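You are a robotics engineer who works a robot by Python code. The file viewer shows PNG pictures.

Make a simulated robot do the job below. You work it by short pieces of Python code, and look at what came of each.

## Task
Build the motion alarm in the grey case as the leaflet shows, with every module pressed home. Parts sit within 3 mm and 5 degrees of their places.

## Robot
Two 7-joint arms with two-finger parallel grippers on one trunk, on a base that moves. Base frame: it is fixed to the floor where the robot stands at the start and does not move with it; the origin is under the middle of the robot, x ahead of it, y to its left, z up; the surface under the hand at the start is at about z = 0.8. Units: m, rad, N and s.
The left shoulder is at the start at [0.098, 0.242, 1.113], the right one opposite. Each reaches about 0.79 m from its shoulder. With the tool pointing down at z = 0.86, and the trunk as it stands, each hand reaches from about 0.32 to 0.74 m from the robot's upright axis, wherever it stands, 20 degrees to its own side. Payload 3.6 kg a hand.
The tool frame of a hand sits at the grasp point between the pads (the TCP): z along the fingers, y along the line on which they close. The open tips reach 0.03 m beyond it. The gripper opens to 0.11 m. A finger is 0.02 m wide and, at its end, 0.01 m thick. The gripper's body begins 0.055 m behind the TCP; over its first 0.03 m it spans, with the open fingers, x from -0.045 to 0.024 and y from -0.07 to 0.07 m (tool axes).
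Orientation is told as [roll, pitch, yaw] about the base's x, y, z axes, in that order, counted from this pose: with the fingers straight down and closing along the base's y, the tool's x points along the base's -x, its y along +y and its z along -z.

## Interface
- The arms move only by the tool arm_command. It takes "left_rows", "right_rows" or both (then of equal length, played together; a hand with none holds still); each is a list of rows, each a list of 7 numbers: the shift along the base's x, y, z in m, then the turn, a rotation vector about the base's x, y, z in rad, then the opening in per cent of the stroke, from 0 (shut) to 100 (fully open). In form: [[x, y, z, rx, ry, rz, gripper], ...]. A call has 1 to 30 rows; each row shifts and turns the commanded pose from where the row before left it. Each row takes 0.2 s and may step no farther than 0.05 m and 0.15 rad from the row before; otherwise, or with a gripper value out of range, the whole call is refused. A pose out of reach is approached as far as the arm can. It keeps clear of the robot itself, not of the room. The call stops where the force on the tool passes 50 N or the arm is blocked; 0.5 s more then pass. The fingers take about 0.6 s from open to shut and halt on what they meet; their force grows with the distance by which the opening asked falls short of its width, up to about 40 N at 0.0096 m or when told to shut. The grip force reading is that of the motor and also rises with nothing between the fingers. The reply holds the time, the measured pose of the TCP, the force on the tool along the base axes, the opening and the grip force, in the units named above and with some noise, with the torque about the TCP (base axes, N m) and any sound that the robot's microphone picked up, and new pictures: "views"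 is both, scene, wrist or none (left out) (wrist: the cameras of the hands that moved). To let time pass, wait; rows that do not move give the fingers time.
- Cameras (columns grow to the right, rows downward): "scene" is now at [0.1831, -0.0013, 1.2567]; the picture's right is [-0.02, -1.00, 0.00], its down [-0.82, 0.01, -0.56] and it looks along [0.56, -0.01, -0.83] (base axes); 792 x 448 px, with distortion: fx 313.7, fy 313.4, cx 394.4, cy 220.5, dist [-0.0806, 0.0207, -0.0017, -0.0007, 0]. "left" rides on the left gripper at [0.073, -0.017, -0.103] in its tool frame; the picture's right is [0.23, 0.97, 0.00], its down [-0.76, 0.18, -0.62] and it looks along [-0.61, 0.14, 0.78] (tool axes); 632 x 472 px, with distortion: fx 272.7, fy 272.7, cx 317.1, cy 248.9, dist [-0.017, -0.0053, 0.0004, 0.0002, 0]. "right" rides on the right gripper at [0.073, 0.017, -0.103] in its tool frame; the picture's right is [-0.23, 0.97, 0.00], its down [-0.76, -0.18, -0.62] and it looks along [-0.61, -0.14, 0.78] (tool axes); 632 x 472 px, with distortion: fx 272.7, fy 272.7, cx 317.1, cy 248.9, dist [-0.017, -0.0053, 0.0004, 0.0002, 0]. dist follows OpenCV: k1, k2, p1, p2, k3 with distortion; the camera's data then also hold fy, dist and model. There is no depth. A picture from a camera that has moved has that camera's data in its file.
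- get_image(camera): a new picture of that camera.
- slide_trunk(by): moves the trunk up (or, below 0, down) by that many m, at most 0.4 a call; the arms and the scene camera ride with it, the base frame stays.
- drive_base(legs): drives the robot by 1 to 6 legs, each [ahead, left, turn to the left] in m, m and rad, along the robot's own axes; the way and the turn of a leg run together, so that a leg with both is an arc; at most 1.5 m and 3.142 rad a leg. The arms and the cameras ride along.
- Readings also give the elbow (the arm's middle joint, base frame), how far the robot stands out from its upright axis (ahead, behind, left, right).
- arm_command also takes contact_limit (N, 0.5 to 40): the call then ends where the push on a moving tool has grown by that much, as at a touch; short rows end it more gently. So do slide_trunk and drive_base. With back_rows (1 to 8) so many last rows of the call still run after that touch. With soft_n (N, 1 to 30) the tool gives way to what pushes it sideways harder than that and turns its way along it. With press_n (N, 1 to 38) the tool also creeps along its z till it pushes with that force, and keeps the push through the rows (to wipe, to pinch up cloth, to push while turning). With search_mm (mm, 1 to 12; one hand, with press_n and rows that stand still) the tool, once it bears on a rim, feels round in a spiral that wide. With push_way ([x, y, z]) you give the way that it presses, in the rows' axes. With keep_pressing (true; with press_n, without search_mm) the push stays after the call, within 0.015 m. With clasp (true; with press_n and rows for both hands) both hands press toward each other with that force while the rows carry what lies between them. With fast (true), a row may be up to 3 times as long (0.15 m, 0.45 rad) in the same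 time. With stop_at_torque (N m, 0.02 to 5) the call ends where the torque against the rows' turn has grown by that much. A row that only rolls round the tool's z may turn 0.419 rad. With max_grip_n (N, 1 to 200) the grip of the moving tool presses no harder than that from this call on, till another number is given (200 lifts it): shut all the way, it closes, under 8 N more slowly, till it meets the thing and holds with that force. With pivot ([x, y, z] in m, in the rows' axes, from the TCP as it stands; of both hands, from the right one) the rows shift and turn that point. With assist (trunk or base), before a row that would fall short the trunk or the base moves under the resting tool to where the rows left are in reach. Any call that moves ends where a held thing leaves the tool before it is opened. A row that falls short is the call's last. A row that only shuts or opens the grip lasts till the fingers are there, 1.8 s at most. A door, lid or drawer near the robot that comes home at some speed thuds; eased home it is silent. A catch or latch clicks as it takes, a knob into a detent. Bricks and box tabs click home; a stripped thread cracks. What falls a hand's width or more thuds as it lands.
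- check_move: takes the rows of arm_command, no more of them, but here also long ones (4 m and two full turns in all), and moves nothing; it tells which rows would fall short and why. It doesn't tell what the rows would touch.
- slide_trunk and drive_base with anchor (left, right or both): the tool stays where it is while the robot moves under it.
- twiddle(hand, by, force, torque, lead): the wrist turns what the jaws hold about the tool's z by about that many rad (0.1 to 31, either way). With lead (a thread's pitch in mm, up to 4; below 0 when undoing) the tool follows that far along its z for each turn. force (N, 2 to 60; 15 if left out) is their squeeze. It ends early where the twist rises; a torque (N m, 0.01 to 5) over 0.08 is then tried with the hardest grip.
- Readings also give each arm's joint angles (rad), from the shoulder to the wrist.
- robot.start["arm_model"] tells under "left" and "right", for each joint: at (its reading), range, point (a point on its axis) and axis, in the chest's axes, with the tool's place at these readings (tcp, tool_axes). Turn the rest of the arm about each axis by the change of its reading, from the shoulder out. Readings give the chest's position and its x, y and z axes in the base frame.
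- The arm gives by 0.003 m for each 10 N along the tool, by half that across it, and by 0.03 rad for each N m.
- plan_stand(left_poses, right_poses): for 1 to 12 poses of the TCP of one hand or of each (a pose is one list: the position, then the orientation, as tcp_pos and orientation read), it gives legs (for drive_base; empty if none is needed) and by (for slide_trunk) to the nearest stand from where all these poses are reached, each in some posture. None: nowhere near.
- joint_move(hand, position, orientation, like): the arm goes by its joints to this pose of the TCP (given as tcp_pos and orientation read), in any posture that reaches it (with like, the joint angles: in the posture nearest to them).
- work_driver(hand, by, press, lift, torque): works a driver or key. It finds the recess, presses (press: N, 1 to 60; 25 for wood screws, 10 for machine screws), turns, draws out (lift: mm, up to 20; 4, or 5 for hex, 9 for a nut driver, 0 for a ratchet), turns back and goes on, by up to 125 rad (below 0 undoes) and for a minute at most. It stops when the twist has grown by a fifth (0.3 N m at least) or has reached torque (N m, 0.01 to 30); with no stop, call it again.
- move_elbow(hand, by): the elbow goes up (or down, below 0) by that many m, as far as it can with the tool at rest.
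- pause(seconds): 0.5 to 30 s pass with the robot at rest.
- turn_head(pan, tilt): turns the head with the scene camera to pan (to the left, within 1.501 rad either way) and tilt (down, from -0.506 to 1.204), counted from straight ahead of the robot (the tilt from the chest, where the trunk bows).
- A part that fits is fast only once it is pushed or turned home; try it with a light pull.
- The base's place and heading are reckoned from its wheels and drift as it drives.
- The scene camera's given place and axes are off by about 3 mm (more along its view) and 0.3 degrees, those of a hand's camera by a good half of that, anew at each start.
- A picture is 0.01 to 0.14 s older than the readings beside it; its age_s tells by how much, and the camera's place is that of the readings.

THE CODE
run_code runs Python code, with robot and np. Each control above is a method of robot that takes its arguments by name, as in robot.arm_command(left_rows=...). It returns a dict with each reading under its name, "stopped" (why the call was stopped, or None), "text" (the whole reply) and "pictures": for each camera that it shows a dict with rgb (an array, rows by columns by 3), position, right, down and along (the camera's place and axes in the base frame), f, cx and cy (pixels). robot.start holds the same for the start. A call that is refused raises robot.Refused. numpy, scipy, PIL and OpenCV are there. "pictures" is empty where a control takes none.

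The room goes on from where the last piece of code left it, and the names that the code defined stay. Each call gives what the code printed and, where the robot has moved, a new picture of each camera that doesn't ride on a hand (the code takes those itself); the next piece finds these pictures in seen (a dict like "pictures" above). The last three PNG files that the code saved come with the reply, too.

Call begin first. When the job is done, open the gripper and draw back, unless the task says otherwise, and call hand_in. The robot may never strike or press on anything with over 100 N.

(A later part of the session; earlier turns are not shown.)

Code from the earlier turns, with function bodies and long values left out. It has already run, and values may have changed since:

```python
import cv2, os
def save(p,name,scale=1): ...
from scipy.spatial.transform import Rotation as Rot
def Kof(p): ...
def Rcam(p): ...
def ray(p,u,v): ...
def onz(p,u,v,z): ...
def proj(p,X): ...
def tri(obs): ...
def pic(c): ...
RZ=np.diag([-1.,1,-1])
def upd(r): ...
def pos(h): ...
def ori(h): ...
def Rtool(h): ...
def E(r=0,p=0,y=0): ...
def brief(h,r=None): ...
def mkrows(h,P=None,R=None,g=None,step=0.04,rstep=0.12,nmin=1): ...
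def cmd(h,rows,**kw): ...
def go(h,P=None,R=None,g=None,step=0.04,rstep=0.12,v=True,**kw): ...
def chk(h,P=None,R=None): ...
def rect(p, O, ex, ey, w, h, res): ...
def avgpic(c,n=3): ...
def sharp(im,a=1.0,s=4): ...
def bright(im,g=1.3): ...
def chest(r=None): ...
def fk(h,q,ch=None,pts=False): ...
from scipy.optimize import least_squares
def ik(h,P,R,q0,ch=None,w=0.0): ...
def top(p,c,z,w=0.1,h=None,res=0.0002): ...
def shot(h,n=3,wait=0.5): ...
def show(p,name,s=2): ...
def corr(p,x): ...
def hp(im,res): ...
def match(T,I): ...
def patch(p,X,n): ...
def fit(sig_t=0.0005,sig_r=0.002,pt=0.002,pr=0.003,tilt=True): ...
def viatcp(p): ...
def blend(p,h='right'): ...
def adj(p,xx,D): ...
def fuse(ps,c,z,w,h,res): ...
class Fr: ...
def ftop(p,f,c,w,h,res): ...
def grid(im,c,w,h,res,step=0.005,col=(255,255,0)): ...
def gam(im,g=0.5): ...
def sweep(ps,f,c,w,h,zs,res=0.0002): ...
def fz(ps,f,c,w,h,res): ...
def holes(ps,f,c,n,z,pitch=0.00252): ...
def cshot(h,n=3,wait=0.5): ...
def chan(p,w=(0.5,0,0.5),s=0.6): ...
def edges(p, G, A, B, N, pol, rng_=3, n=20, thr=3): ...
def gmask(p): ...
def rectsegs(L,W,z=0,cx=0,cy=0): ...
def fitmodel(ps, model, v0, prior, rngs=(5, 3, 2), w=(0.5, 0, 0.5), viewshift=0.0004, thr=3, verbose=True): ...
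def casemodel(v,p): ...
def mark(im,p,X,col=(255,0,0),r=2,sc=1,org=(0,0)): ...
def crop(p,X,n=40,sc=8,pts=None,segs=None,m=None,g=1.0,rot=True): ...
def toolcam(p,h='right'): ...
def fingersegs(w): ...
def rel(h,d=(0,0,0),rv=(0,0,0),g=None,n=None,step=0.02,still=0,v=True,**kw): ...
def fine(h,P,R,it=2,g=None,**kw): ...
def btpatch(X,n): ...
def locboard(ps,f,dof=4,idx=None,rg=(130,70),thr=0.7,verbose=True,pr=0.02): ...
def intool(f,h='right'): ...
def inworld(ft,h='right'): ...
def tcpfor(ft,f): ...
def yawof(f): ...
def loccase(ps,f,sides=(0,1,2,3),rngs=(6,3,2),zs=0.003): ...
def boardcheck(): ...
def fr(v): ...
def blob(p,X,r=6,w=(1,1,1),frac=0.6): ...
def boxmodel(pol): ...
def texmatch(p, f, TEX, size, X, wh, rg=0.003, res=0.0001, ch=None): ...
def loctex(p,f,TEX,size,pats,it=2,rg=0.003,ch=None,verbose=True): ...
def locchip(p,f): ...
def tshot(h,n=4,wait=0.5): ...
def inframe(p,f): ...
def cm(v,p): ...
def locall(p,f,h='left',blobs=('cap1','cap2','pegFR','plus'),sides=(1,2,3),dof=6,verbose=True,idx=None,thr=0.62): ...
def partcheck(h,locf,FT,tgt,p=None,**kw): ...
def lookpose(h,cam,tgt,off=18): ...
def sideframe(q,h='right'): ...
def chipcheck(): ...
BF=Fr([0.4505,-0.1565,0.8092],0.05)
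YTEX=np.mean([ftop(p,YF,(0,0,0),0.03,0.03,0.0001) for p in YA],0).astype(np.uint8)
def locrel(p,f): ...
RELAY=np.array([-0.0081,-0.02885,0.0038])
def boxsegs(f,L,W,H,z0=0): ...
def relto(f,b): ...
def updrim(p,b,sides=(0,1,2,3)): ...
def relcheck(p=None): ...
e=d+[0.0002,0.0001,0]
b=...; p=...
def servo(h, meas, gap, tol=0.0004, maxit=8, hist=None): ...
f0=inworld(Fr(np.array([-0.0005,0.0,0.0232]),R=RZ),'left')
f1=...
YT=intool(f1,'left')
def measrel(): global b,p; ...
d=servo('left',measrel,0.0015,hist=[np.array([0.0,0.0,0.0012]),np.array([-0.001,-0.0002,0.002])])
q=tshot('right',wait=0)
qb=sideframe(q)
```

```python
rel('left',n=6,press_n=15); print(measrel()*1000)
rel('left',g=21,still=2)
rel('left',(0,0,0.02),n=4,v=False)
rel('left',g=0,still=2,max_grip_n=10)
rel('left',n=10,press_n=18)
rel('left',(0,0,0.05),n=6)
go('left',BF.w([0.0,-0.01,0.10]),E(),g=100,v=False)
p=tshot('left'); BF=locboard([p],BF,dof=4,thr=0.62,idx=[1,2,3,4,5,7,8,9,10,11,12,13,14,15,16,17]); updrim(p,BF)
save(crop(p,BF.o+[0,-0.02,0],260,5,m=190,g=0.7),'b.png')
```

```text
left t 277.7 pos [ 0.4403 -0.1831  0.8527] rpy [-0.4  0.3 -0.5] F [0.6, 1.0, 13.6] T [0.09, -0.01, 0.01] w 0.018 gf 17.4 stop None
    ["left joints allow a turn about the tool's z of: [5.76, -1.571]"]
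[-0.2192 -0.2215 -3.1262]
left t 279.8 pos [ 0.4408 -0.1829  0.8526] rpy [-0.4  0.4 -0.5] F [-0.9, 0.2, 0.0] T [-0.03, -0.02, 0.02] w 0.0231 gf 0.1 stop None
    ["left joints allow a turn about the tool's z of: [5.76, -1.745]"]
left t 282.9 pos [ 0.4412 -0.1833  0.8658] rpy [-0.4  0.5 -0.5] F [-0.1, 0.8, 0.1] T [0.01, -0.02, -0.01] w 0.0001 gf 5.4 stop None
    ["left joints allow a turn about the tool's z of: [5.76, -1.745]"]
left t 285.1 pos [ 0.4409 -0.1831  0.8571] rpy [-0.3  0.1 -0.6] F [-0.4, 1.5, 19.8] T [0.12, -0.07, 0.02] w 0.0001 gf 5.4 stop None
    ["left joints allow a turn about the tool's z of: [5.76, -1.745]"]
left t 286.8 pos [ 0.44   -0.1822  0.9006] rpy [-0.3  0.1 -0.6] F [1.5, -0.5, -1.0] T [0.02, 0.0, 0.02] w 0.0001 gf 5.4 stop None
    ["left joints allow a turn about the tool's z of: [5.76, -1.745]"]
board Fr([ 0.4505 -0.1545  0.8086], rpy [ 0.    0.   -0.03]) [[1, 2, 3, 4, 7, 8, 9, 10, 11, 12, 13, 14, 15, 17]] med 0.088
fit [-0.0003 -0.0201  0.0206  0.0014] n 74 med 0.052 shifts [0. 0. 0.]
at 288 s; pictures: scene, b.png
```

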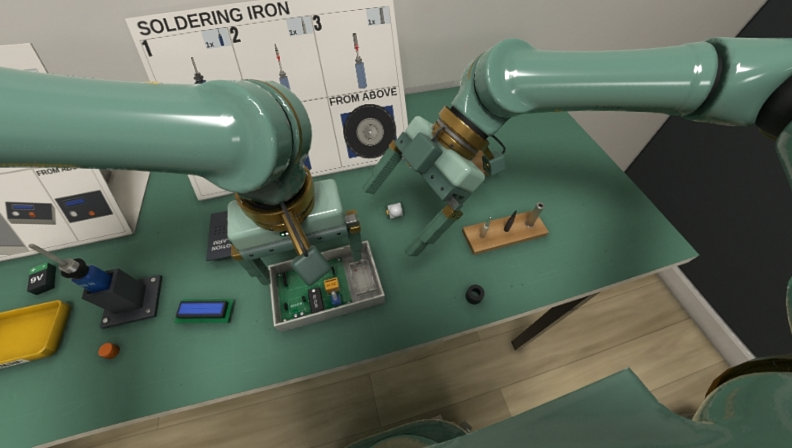

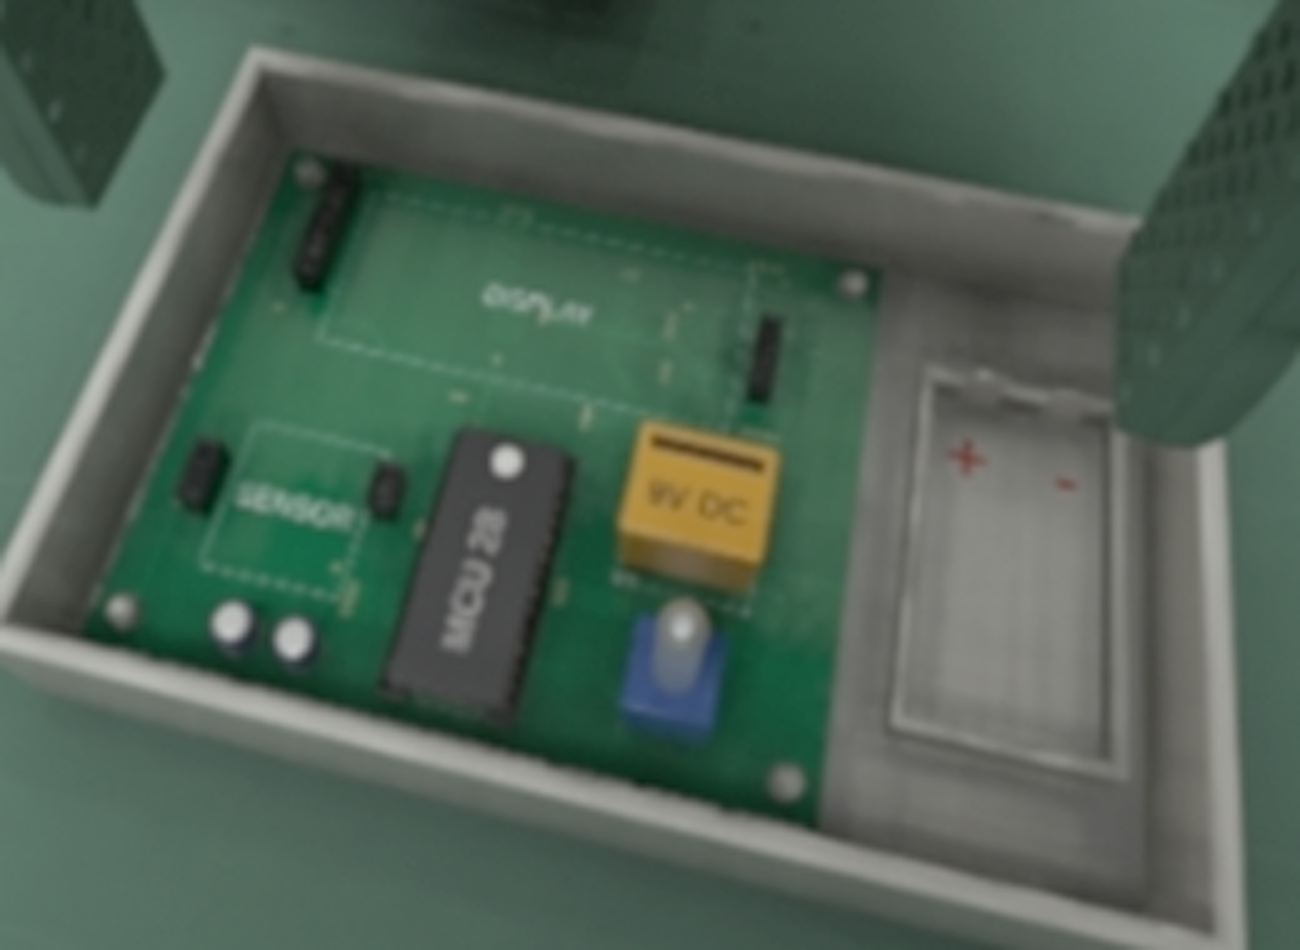

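```python
go('left',(0.40,-0.10,1.03),E(),v=False); go('left',(0.38,0.10,1.06),E(),v=False)
q=tshot('right'); show(q,'c.png')
go('right',(0.52,-0.31,0.97),E(0,0,60),v=False)
pc=np.array([0.562,-0.30,0]); PV=[]
for yaw,off,z in [(75,0.01,0.89),(-5,0.02,0.885),(-5,-0.015,0.885),(-80,0.005,0.89)]:
    go('right',pc+E(0,0,yaw).apply([off,0,0])+[0,0,z],E(0,0,yaw),rstep=0.14); PV.append(cshot('right'))
save(np.hstack([grid(top(p,pc,0.812,0.05,0.05,0.000125),pc,0.05,0.05,0.000125) for p in PV]),'a.png')
save(np.hstack([crop(p,pc+[0,0,0.812],66,6,g=0.7) for p in PV]),'b.png')
```

```text
right t 295.1 pos [ 0.5655 -0.2919  0.8904] rpy [ 0.1  0.3 75. ] F [0.6, 0.4, 0.6] T [0.04, -0.02, 0.01] w 0.1098 gf 0.0 stop None
    ["right joints allow a turn about the tool's z of: [3.142, -4.014]"]
right t 298.8 pos [ 0.58   -0.3002  0.8851] rpy [-0.3  0.1 -4.9] F [-0.5, 0.2, 0.7] T [-0.02, 0.03, -0.02] w 0.1098 gf 0.1 stop None
    ["right joints allow a turn about the tool's z of: [1.745, -5.236]"]
right t 300.0 pos [ 0.5475 -0.2978  0.884 ] rpy [ 0.2 -0.2 -4.9] F [-0.2, -0.6, -0.2] T [-0.01, 0.01, -0.02] w 0.1098 gf 0.1 stop None
    ["right joints allow a turn about the tool's z of: [1.571, -5.061]"]
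right t 303.1 pos [ 0.5629 -0.3067  0.8896] rpy [  0.2  -0.3 -80.2] F [-0.6, -0.3, 0.5] T [-0.02, 0.03, -0.03] w 0.1098 gf 0.1 stop None
    ["right joints allow a turn about the tool's z of: [0.349, -6.283]"]
at 304 s; pictures: scene, c.png, a.png, b.png
```

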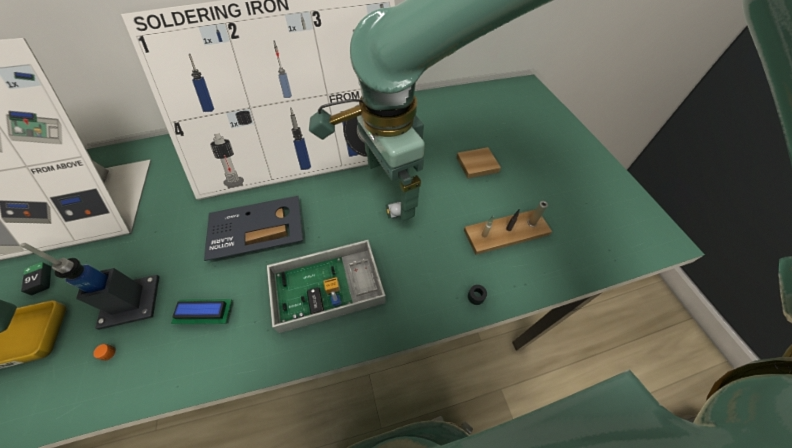

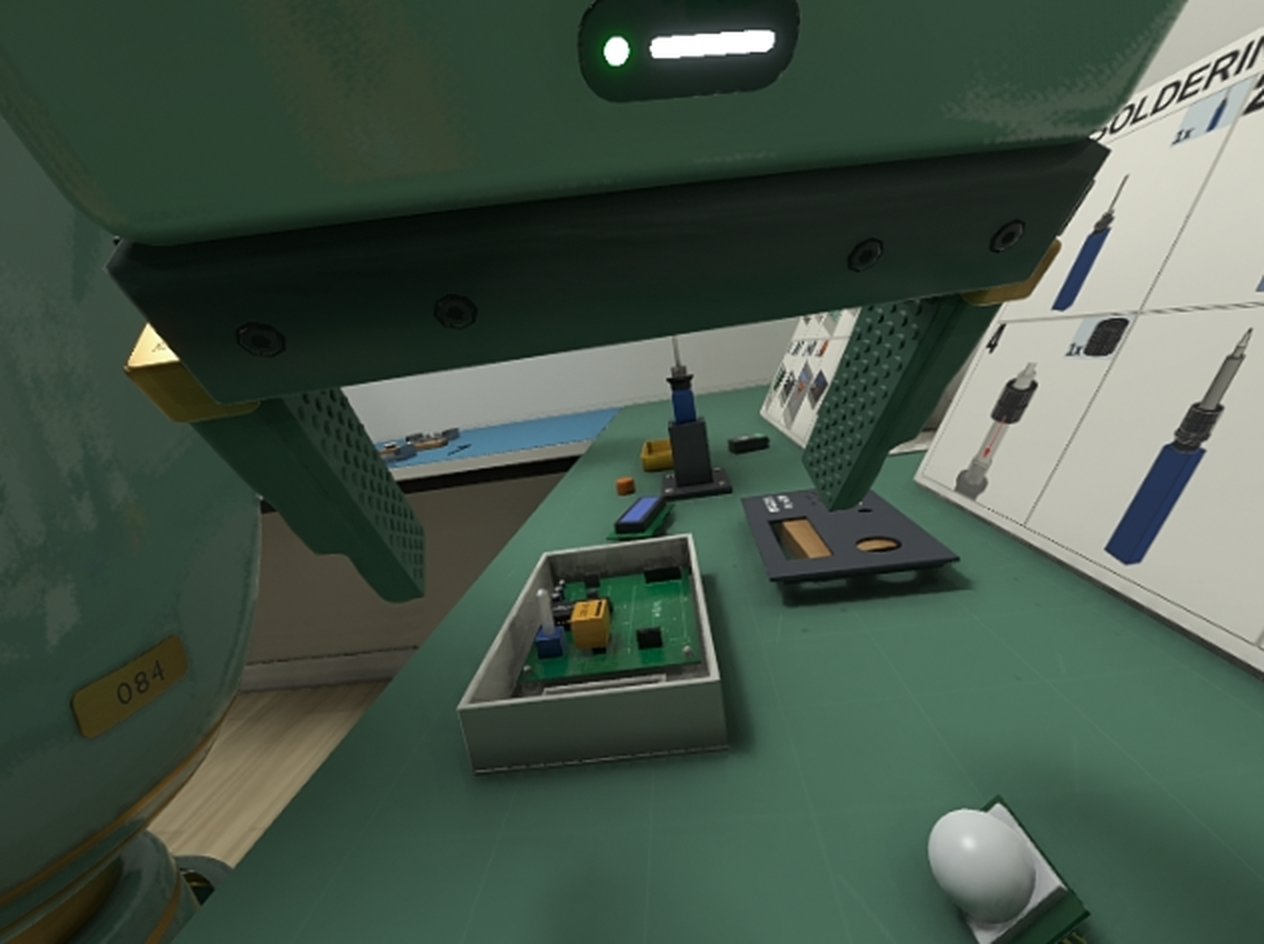

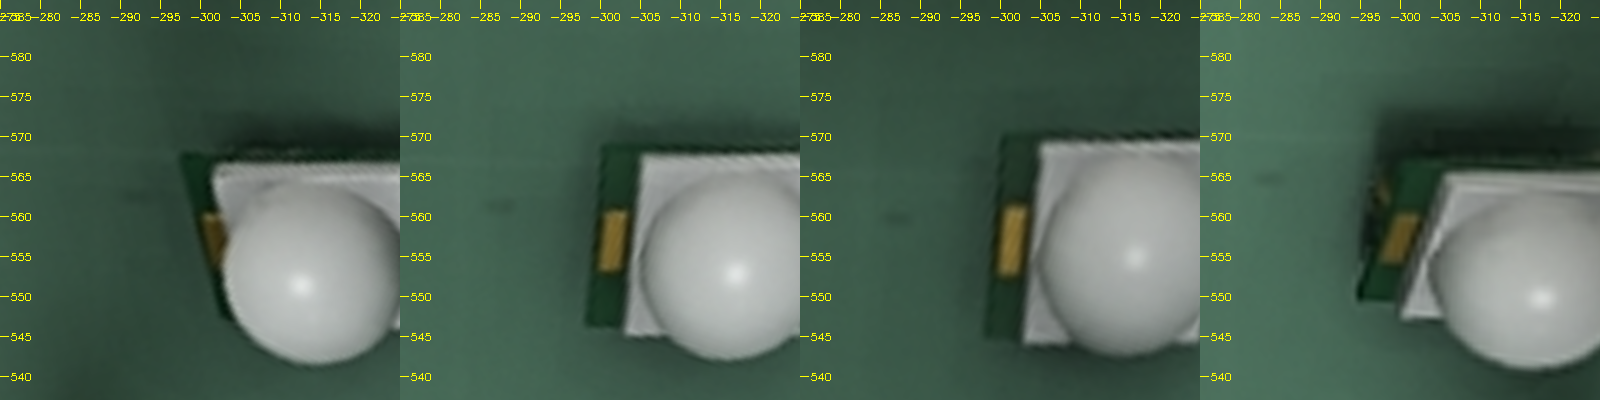

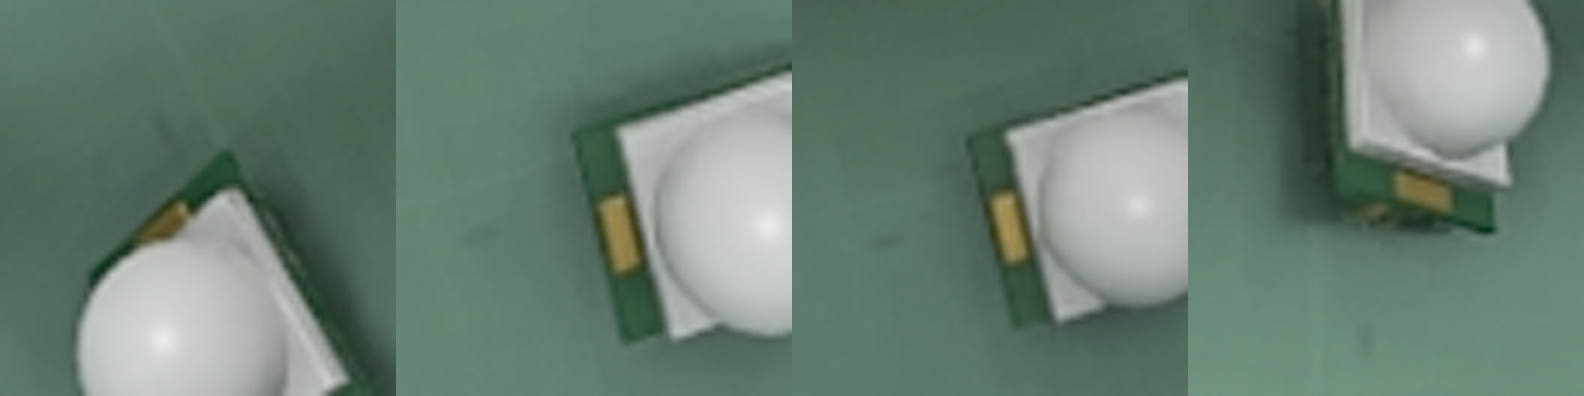

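```python
pc=np.array([0.556,-0.315,0.812])
go('right',pc+[-0.02,0,0.08],E(0,0,0),rstep=0.14,v=False)
go('right',pc+[-0.035,0,0.06],E(0,-25,0)); PV.append(cshot('right'))
def cropxy(p,X,n,sc,g=0.7):
    u,v=proj(p,X)[0]; u0,v0=int(u-n/2),int(v-n/2); im=crop(p,X,n,sc,g=g)
    def back(a,b): return (u0+(n*sc-1-a+.5)/sc-.5, v0+(n*sc-1-b+.5)/sc-.5)
    return im,back
cs=[cropxy(p,pc,80,7) for p in PV]
save(np.hstack([c[0] for c in cs[:3]]),'a.png'); save(np.hstack([c[0] for c in cs[3:]]),'b.png')
```

```text
right t 307.1 pos [ 0.5218 -0.313   0.8737] rpy [  0.2 -24.8  -0.5] F [-0.6, -0.1, 0.0] T [-0.03, -0.05, -0.02] w 0.1098 gf 0.0 stop None
    ["right joints allow a turn about the tool's z of: [0.698, -5.236]"]
at 308 s; pictures: scene, a.png, b.png
```

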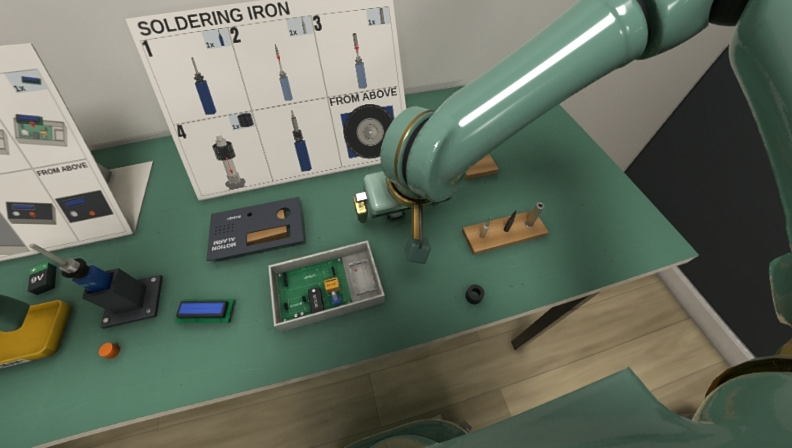

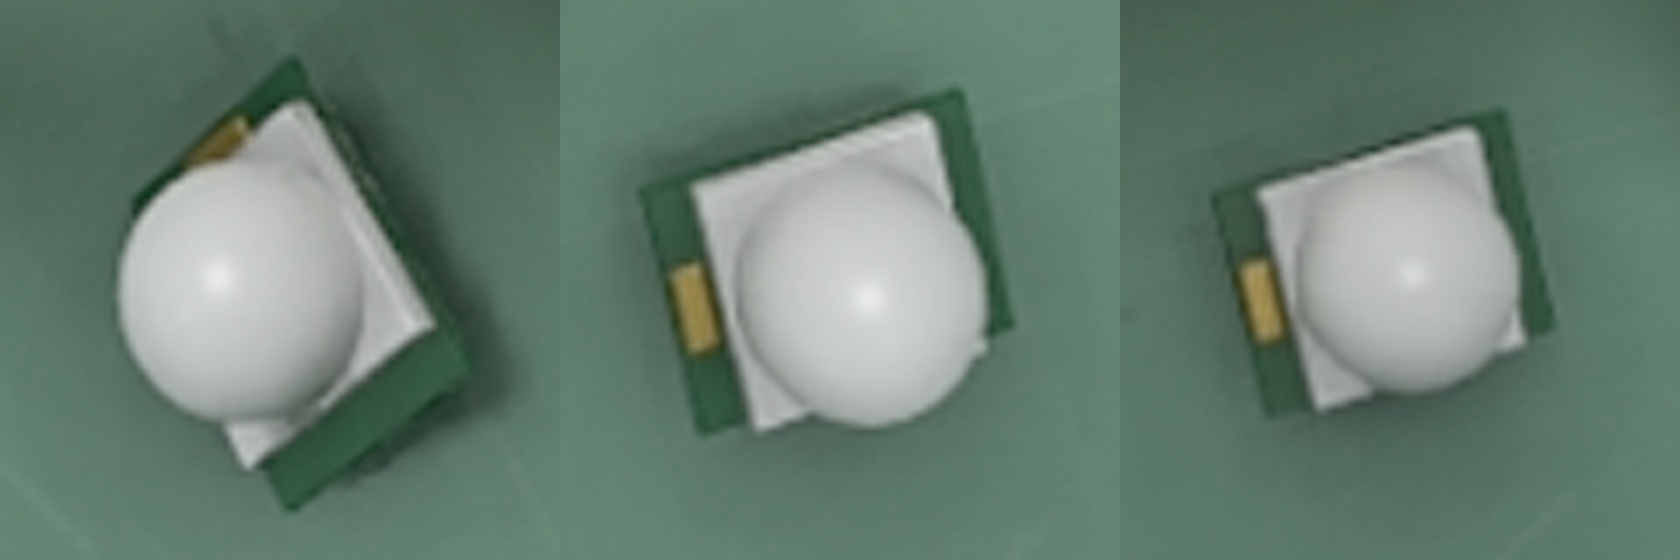

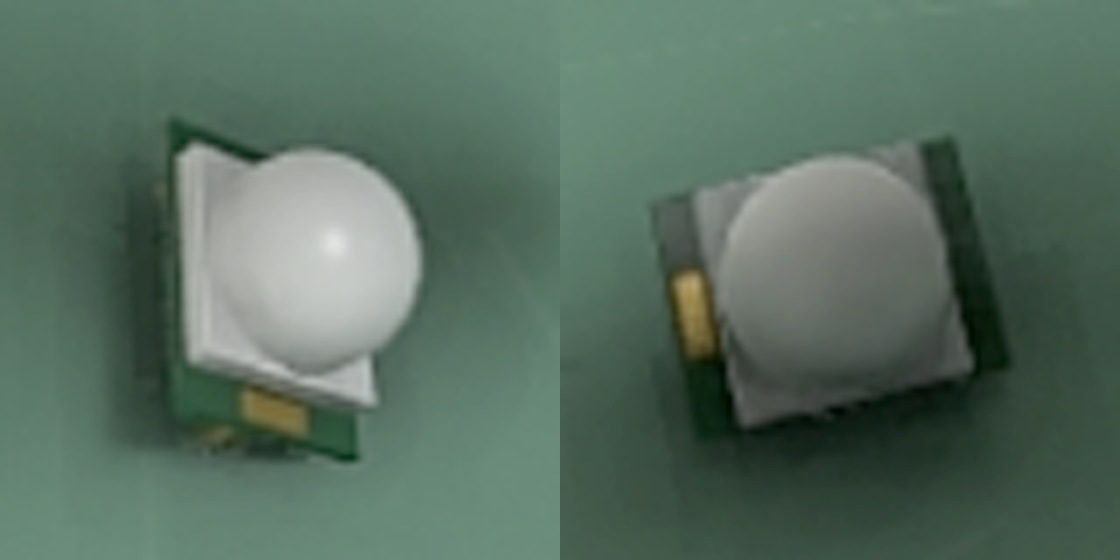

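```python
C={'FL':{1:(134,190),2:(140,190),3:(200,357),4:(133,193)},'FR':{0:(415,328),1:(372,122),2:(353,129),3:(193,147),4:(357,143)},'NL':{1:(198,432),2:(198,410),3:(377,404),4:(186,428)},'NR':{0:(248,468),1:(426,349),2:(405,343),4:(413,371)},
   'pFL':{0:(293,58),1:(80,190),2:(91,195),4:(89,205)},'pFR':{0:(467,360),1:(400,88),2:(384,110),3:(175,118),4:(392,137)},'pNL':{1:(140,438),2:(148,418),3:(358,452),4:(138,440)},'pNR':{0:(290,512),1:(454,328),2:(435,328),4:(452,362)},
   'gold':{1:(136,308),2:(143,301),3:(274,412),4:(135,314)}}
T={}
for k,o in C.items():
    T[k],e=tri([(PV[j],*cs[j][1](*uv)) for j,uv in o.items()]); print(k,T[k],e)
ex=(T['FL']+T['FR']-T['NL']-T['NR'])/2; ey=(T['FL']+T['NL']-T['FR']-T['NR'])/2; print(np.linalg.norm(ex),np.linalg.norm(ey))
M=np.array([ex/np.linalg.norm(ex),ey/np.linalg.norm(ey),np.cross(ex,ey)/np.linalg.norm(np.cross(ex,ey))]).T; u_,s_,vt=np.linalg.svd(M)
PF=Fr(np.mean([T[k] for k in('FL','FR','NL','NR')],0),R=u_@vt); print(PF)
for k in T: print(k,PF.l(T[k])*1000)
```

```text
FL [ 0.5647 -0.3037  0.8189] [0.0004, 0.0006, 0.0007, 0.0003]
FR [ 0.5639 -0.3265  0.8196] [0.0004, 0.0005, 0.0008, 0.0009, 0.0001]
NL [ 0.5467 -0.304   0.804 ] [0.0005, 0.0007, 0.0008, 0.0003]
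NR [ 0.547  -0.3269  0.8044] [0.0002, 0.0005, 0.0004, 0.0005]
pFL [ 0.5668 -0.2994  0.817 ] [0.0003, 0.0003, 0.0004, 0.0004]
pFR [ 0.5662 -0.3308  0.8181] [0.0003, 0.0007, 0.0007, 0.001, 0.0004]
pNL [ 0.5486 -0.2994  0.8019] [0.0002, 0.0004, 0.0001, 0.0002]
pNR [ 0.5486 -0.3313  0.8023] [0.0001, 0.0003, 0.0002, 0.0003]
gold [ 0.5574 -0.3016  0.8096] [0.0005, 0.0005, 0.0007, 0.0002]
0.02305765503275178 0.022889698414488673
Fr([ 0.5556 -0.3153  0.8117], rpy [ -2.17 -40.78   0.98])
FL [11.7248 11.4815 -0.2284]
FR [ 11.3327 -11.3915   0.2284]
NL [-11.6354  11.408    0.2284]
NR [-11.422  -11.498   -0.2284]
pFL [12.2094 15.84   -2.8962]
pFR [ 12.0295 -15.6218  -2.4967]
pNL [-11.5011  16.1039  -2.448 ]
pNR [-11.5742 -15.7829  -2.9756]
gold [ 0.2459 13.7808 -2.4171]
at 308 s; pictures: none, as the robot has not moved
```

```python
def circ_edges(p,G,Cw,r,pol=1,rg=3,n=36,thr=4):
    o=np.array(p['position']); d=Cw-o; D=np.linalg.norm(d); d/=D; a=np.cross(d,[0,1,0.1]); a/=np.linalg.norm(a); b=np.cross(d,a)
    out=[]
    for t in np.linspace(0,2*np.pi,n,endpoint=False):
        N=a*np.cos(t)+b*np.sin(t); Tg=-a*np.sin(t)+b*np.cos(t); X=Cw+r*N
        e=edges(p,G,X-Tg*1e-4,X+Tg*1e-4,N,pol,rg,n=1,thr=thr)
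        if len(e): out.append(e[0,1:3])
    return np.array(out).reshape(-1,2)
def fitsphere(ps,C0,r0,w=(0.5,0,0.5),thr=25):
    v=np.r_[C0,r0]
    for rg in(6,3,2):
        rays=[[ray(p,*uv) for uv in circ_edges(p,chan(p,w),v[:3],v[3],1,rg,thr=thr)] for p in ps]; O=np.array([r[0] for rs in rays for r in rs]); Dd=np.array([r[1] for rs in rays for r in rs])
        f=lambda v:(np.linalg.norm(np.cross(v[:3]-O,Dd),axis=1)-v[3])*1000
        s=least_squares(f,v,loss='cauchy',f_scale=0.2,x_scale=0.001); v=s.x
    print('sphere',v,len(O),np.median(np.abs(s.fun))); return v
def pirsegs(f,p,dims):
    Lb,hb,Lx,Ly=dims; c=f.l(p['position']); S=[]
    for a,b,n in rectsegs(Lb,Lb):
        vis=(c-a)@n>0; dz=np.array([0,0,-hb]) if vis else np.zeros(3)
        S.append((f.w(a+dz),f.w(b+dz),f.R@n,1))
    return S
def pirfr(v,f0): return Fr(f0.o+v[:3],R=Rot.from_rotvec(v[3:6]).as_matrix()@f0.R)
vp,PA=fitmodel(PV,lambda v,p: pirsegs(pirfr(v,PF),p,(v[6],v[7],0,0)),[0,0,0,0,0,0,0.023,0.003],[.002]*3+[.05]*3+[.001,.001],rngs=(3,2,2),thr=20,viewshift=0.0005)
PF=pirfr(vp,PF); print(PF)
sp=fitsphere(PA,PF.w([0,0,0.005]),0.011); print(PF.l(sp[:3])*1000)
def pirdraw(f): return boxsegs(f,0.023,0.023,0.003)[:4]+boxsegs(f,0.024,0.032,0.0016,-0.003)[:4]
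save(np.hstack([crop(p,PF.o,70,6,g=0.7,segs=pirdraw(PF)) for p in (PA[0],PA[1],PA[3],PA[4])]),'a.png')
```

```text
fit [ 0.     -0.      0.0006  0.0274  0.0337  0.0098  0.0231  0.0012] n 289 med 0.093 shifts [0.0001 0.0003 0.0002]
Fr([ 0.5556 -0.3153  0.8123], rpy [ -0.1  -38.86   0.21])
sphere [ 0.5537 -0.3149  0.8135  0.0118] 92 0.2471925234415473
[-0.7635  0.378   2.1313]
at 308 s; pictures: a.png
```

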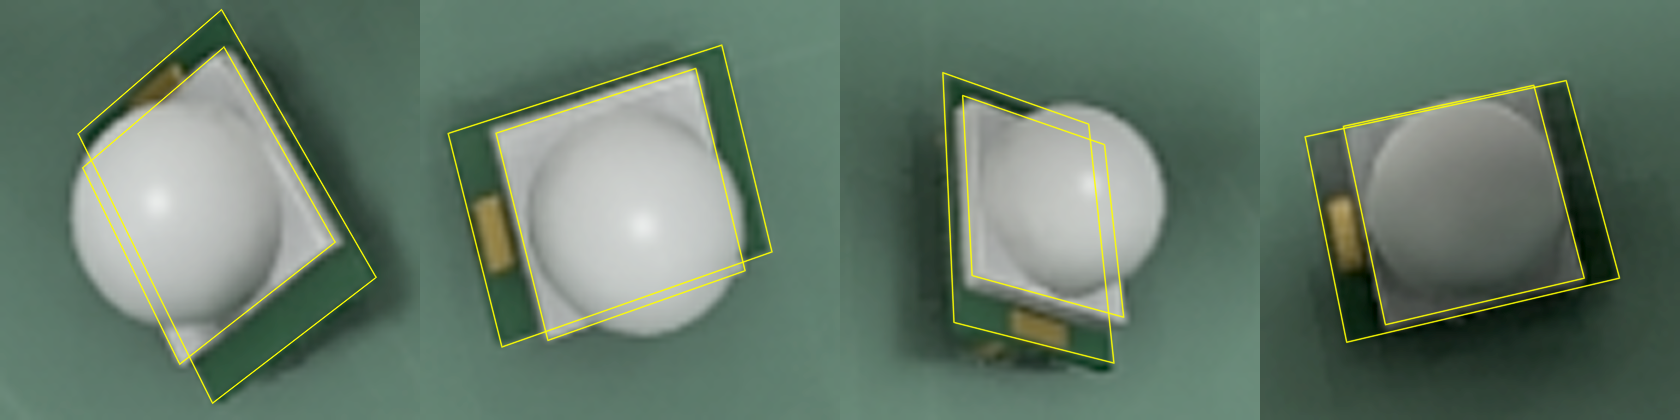

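```python
PF=Fr(PF.o-[0,0,0.0002],R=E(-0.3,-39.8,0.3).as_matrix())
R=Rot.from_matrix(PF.R); GP=np.array([0.0005,0,0.0277])
chk('right',PF.w(GP+[0,0,0.03]),R); chk('right',PF.w(GP),R)
```

```text
every row is in reach
every row is in reach
at 308 s; pictures: scene
```

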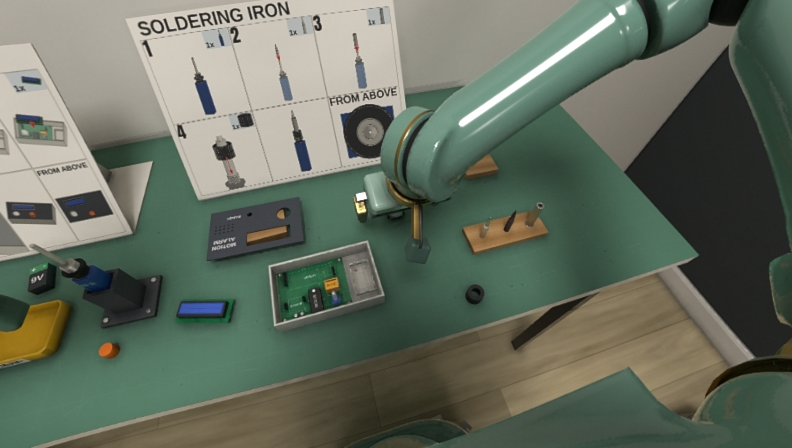

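```python
go('right',PF.w(GP+[0,0,0.03]),R,g=36,step=0.02,v=False); fine('right',PF.w(GP+[0,0,0.008]),R,step=0.008)
p=tshot('right'); save(np.hstack([crop(p,PF.o,110,7,g=0.7,segs=pirdraw(PF)),crop(p,PF.o,110,7,g=0.7)]),'a.png'); print(PF.l(pos('right'))*1000)
```

```text
right t 312.1 pos [ 0.533  -0.3152  0.8407] rpy [ -0.3 -39.6   0.2] F [0.2, 1.1, 0.5] T [-0.01, -0.02, -0.02] w 0.0401 gf 0.1 stop None
    ["right joints allow a turn about the tool's z of: [2.094, -5.76]"]
[ 0.8591  0.0305 36.5172]
at 313 s; pictures: scene, a.png
```

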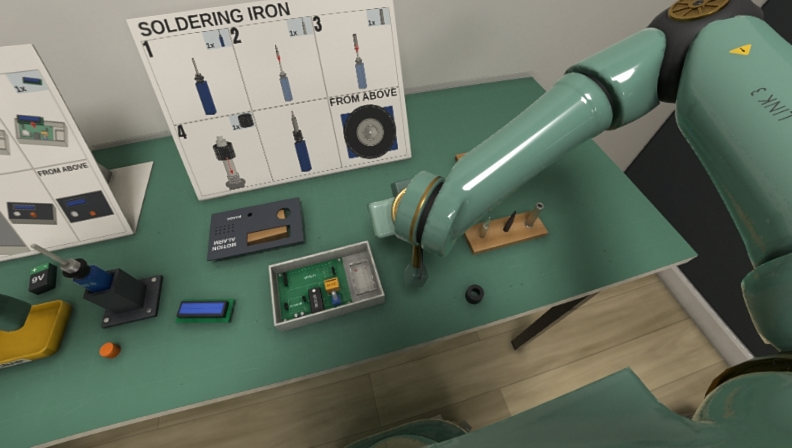

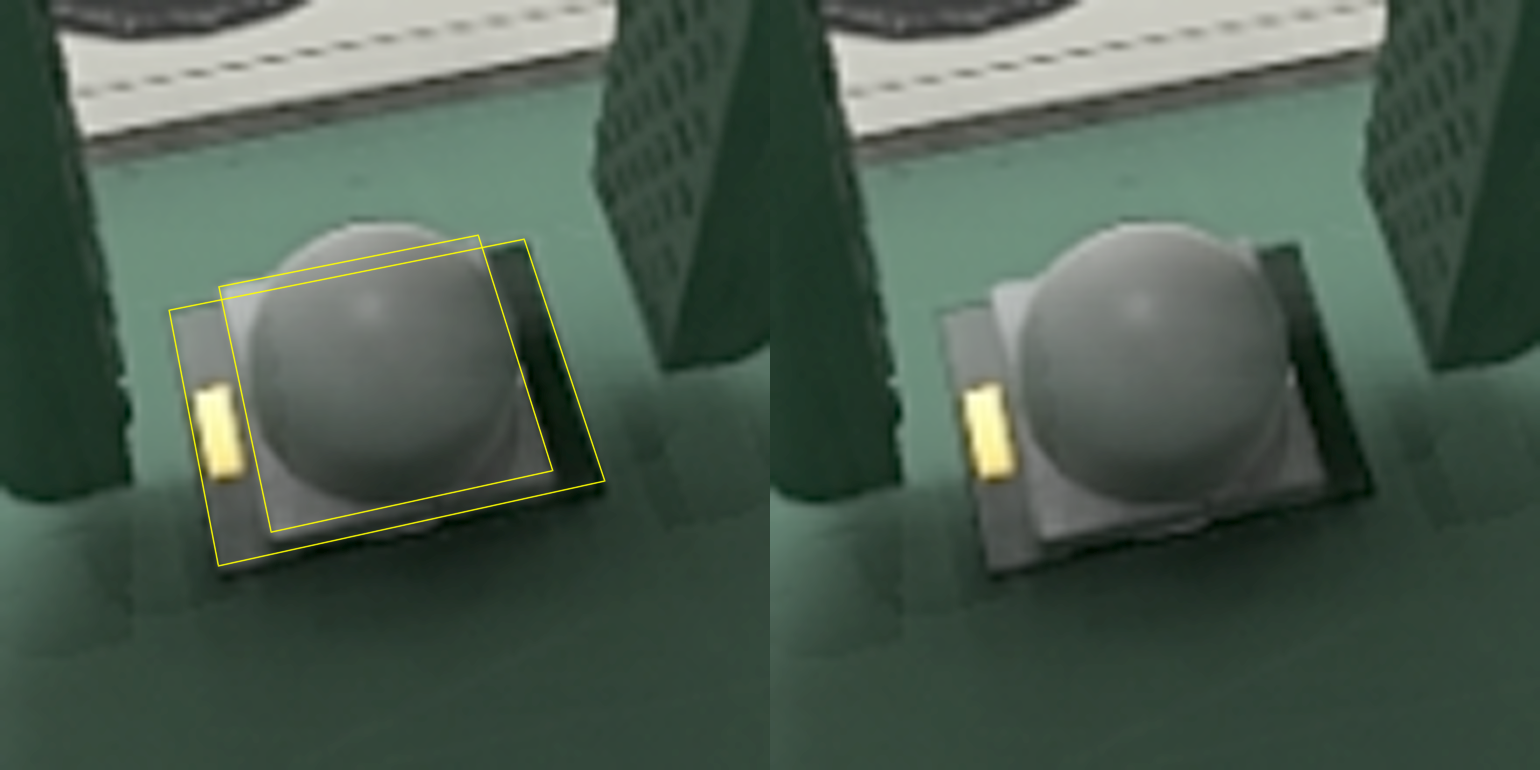

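```python
GOLD=np.array([0.0,0.0137,-0.0027])
def goldoff(p,f):
    uv=blob(p,f.w(GOLD),r=9,w=(1,0.5,-1.5),frac=0.5); o,d=ray(p,*uv); X=f.w(GOLD); return f.R.T@(o+d*((X-o)@d)-X)
print(goldoff(p,PF)*1000,[ (goldoff(q,PF)*1000).round(1) for q in PA[1:]])
rel('right',PF.R@np.array([-0.0005,0,-0.0088]),n=3,still=2)
p=tshot('right'); g_=goldoff(p,PF); print(g_*1000,(PF.l(pos('right'))-g_)*1000)
save(np.hstack([crop(p,PF.o,110,7,g=0.7,segs=pirdraw(PF)),crop(p,PF.o,110,7,g=0.7)]),'a.png')
```

```text
[-1.16    0.2432 -0.601 ] [array([ 0.2,  0.2, -0.1]), array([ 0.3,  0.2, -0.1]), array([-0.3,  0.6, -0. ]), array([ 1. , -0. ,  0.2])]
right t 313.7 pos [ 0.5377 -0.3145  0.8328] rpy [ -0.3 -39.5   0.2] F [0.3, -0.1, -1.0] T [-0.02, 0.0, -0.02] w 0.0401 gf 0.1 stop None
    ["right joints allow a turn about the tool's z of: [2.094, -5.76]"]
[-1.3909 -0.0704 -0.7683] [ 0.8069  0.8238 28.2089]
at 314 s; pictures: scene, a.png
```

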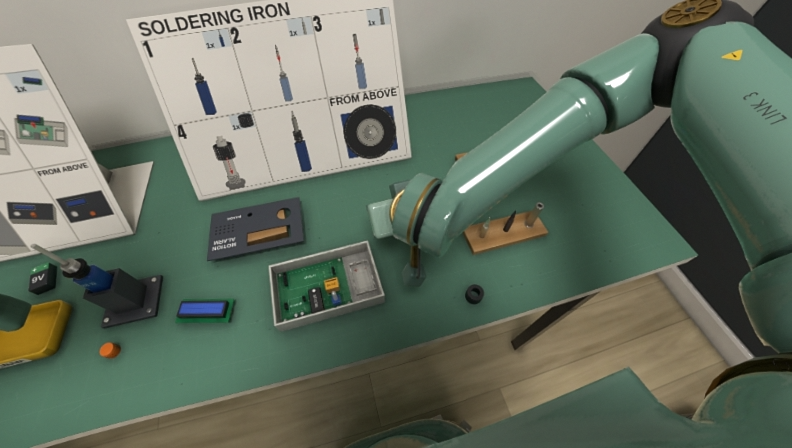

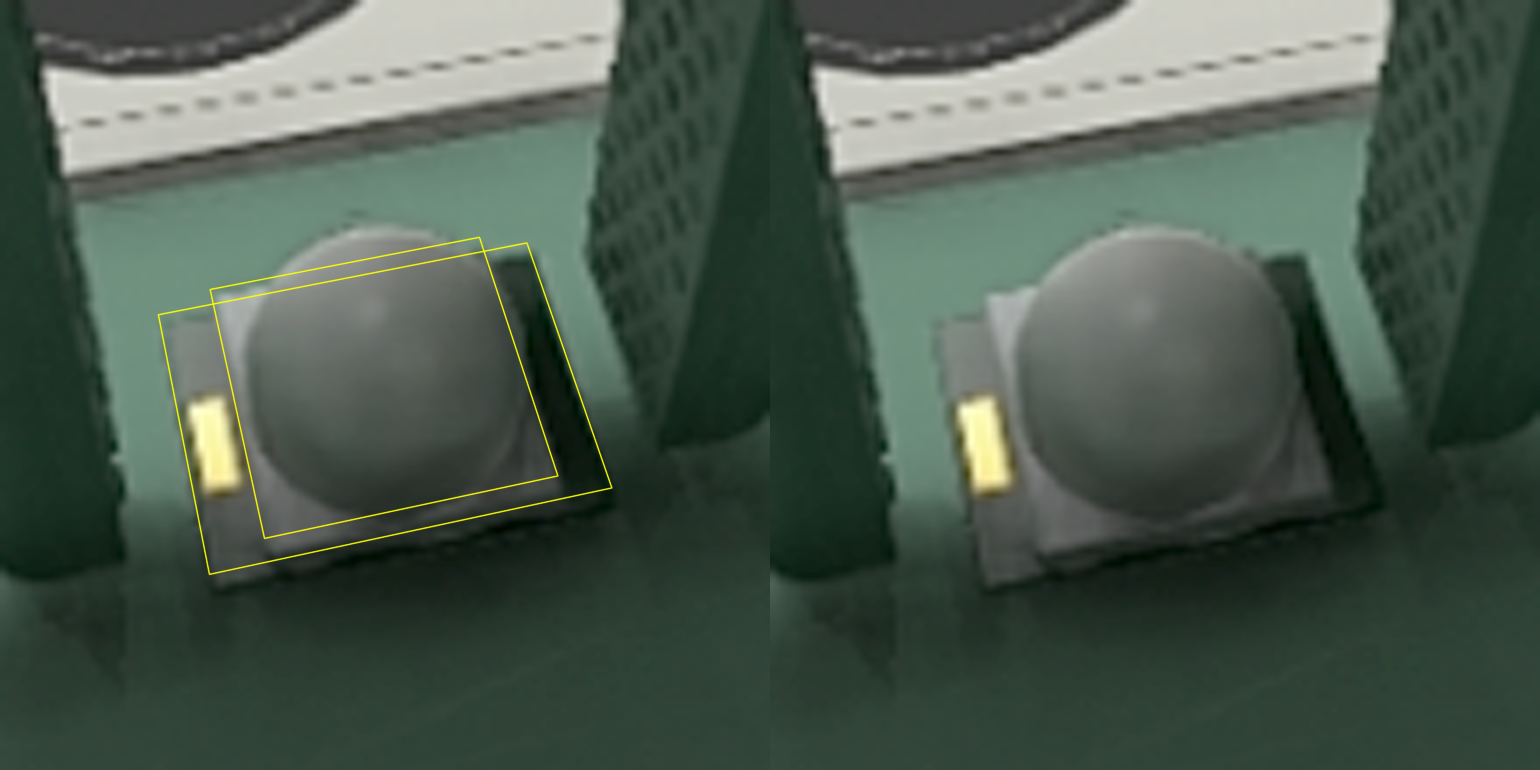

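```python
rel('right',g=26,still=2,max_grip_n=5)
p=tshot('right'); im1=crop(p,PF.o,110,7,g=0.7)
rel('right',PF.R@np.array([-0.0003,-0.0005,-0.0007]),n=1,still=2)
p=tshot('right'); save(np.hstack([im1,crop(p,PF.o,110,7,g=0.7,segs=pirdraw(PF))]),'a.png'); print(PF.l(pos('right'))*1000)
```

```text
right t 316.1 pos [ 0.5383 -0.3153  0.833 ] rpy [ -0.4 -39.5   0.2] F [0.9, 0.7, 0.1] T [0.0, 0.01, -0.01] w 0.0304 gf 0.0 stop None
    ["right joints allow a turn about the tool's z of: [2.094, -5.76]"]
right t 317.4 pos [ 0.5379 -0.3145  0.8317] rpy [ -0.5 -39.6   0.2] F [0.7, 0.5, 0.4] T [0.03, -0.02, 0.0] w 0.0317 gf 5.5 stop None
    ["right joints allow a turn about the tool's z of: [2.094, -5.76]"]
[-0.9169  0.7567 26.4163]
at 318 s; pictures: scene, a.png
```

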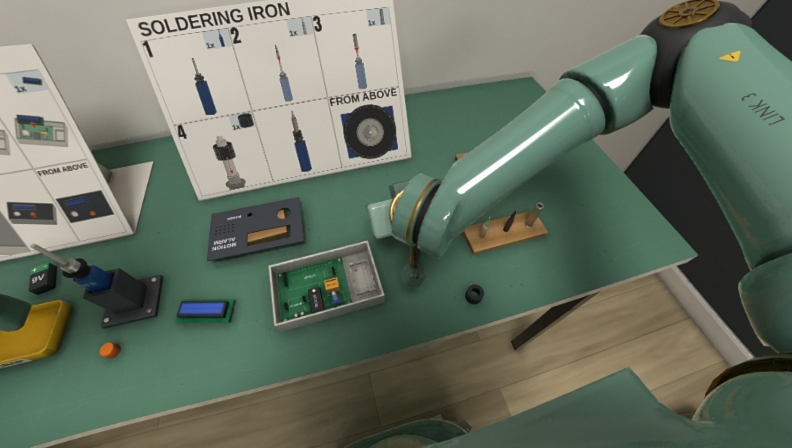

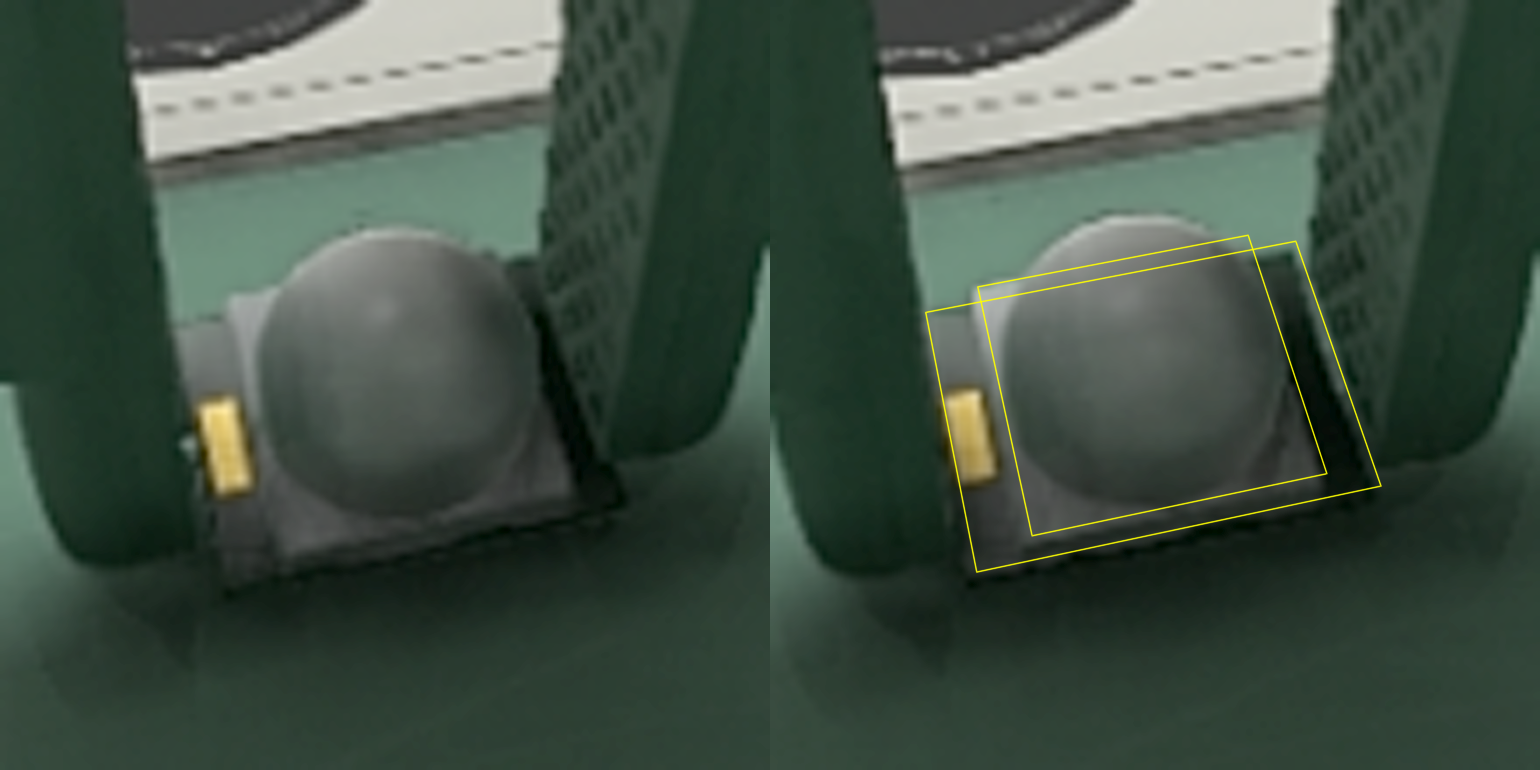

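```python
rel('right',g=34,still=2)
rel('right',PF.R@np.array([0.0005,0,0.0012]),n=1,still=2)
p=tshot('right'); g_=goldoff(p,PF); print(g_*1000,(PF.l(pos('right'))-g_)*1000)
save(np.hstack([crop(p,PF.o,110,7,g=0.7,segs=pirdraw(PF)),crop(p,PF.o,110,7,g=0.7)]),'a.png')
```

```text
right t 318.9 pos [ 0.5377 -0.315   0.8318] rpy [ -0.5 -39.6   0.2] F [0.8, -0.5, -0.5] T [0.02, 0.0, 0.02] w 0.0375 gf 0.1 stop None
    ["right joints allow a turn about the tool's z of: [2.094, -5.76]"]
right t 319.6 pos [ 0.5379 -0.3148  0.8339] rpy [ -0.5 -39.6   0.2] F [0.3, -0.3, -0.4] T [-0.01, 0.01, -0.01] w 0.0375 gf 0.1 stop None
    ["right joints allow a turn about the tool's z of: [2.094, -5.76]"]
[-0.3825  1.0725 -0.2441] [ 0.7327 -0.4241 28.3376]
at 320 s; pictures: scene, a.png
```

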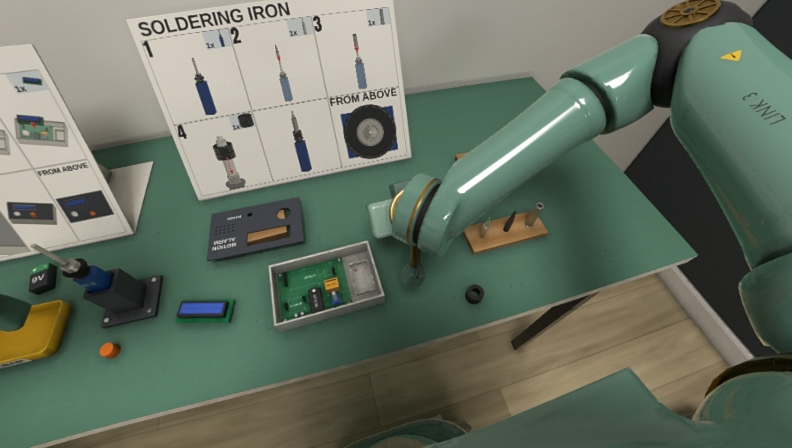

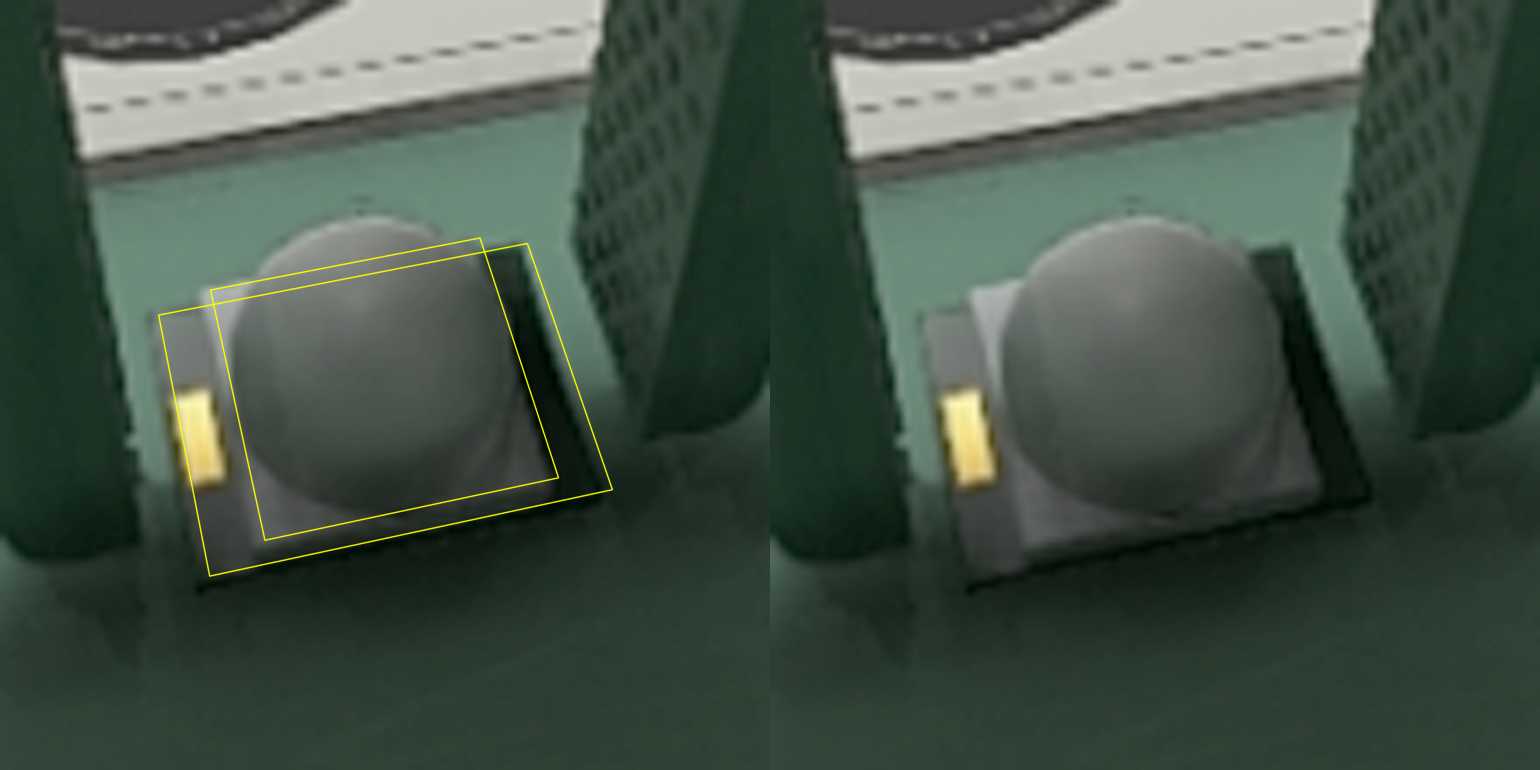

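```python
rel('right',g=0,still=5,max_grip_n=6)
upd(robot.pause(seconds=0.5)); brief('right')
p=tshot('right'); save(np.hstack([crop(p,PF.o,110,7,g=0.7,segs=pirdraw(PF)),crop(p,PF.o,110,7,g=0.7)]),'a.png')
```

```text
right t 322.6 pos [ 0.538  -0.3153  0.834 ] rpy [ -0.1 -39.7  -0.1] F [0.9, 0.5, 0.4] T [0.04, 0.01, -0.03] w 0.0225 gf 7.9 stop None
    ["right joints allow a turn about the tool's z of: [2.094, -5.76]"]
right t 323.1 pos [ 0.5379 -0.3153  0.834 ] rpy [ -0.1 -39.7  -0.1] F [0.7, 0.8, 0.3] T [0.02, 0.0, -0.01] w 0.0228 gf 8.2 stop None
at 324 s; pictures: scene, a.png
```

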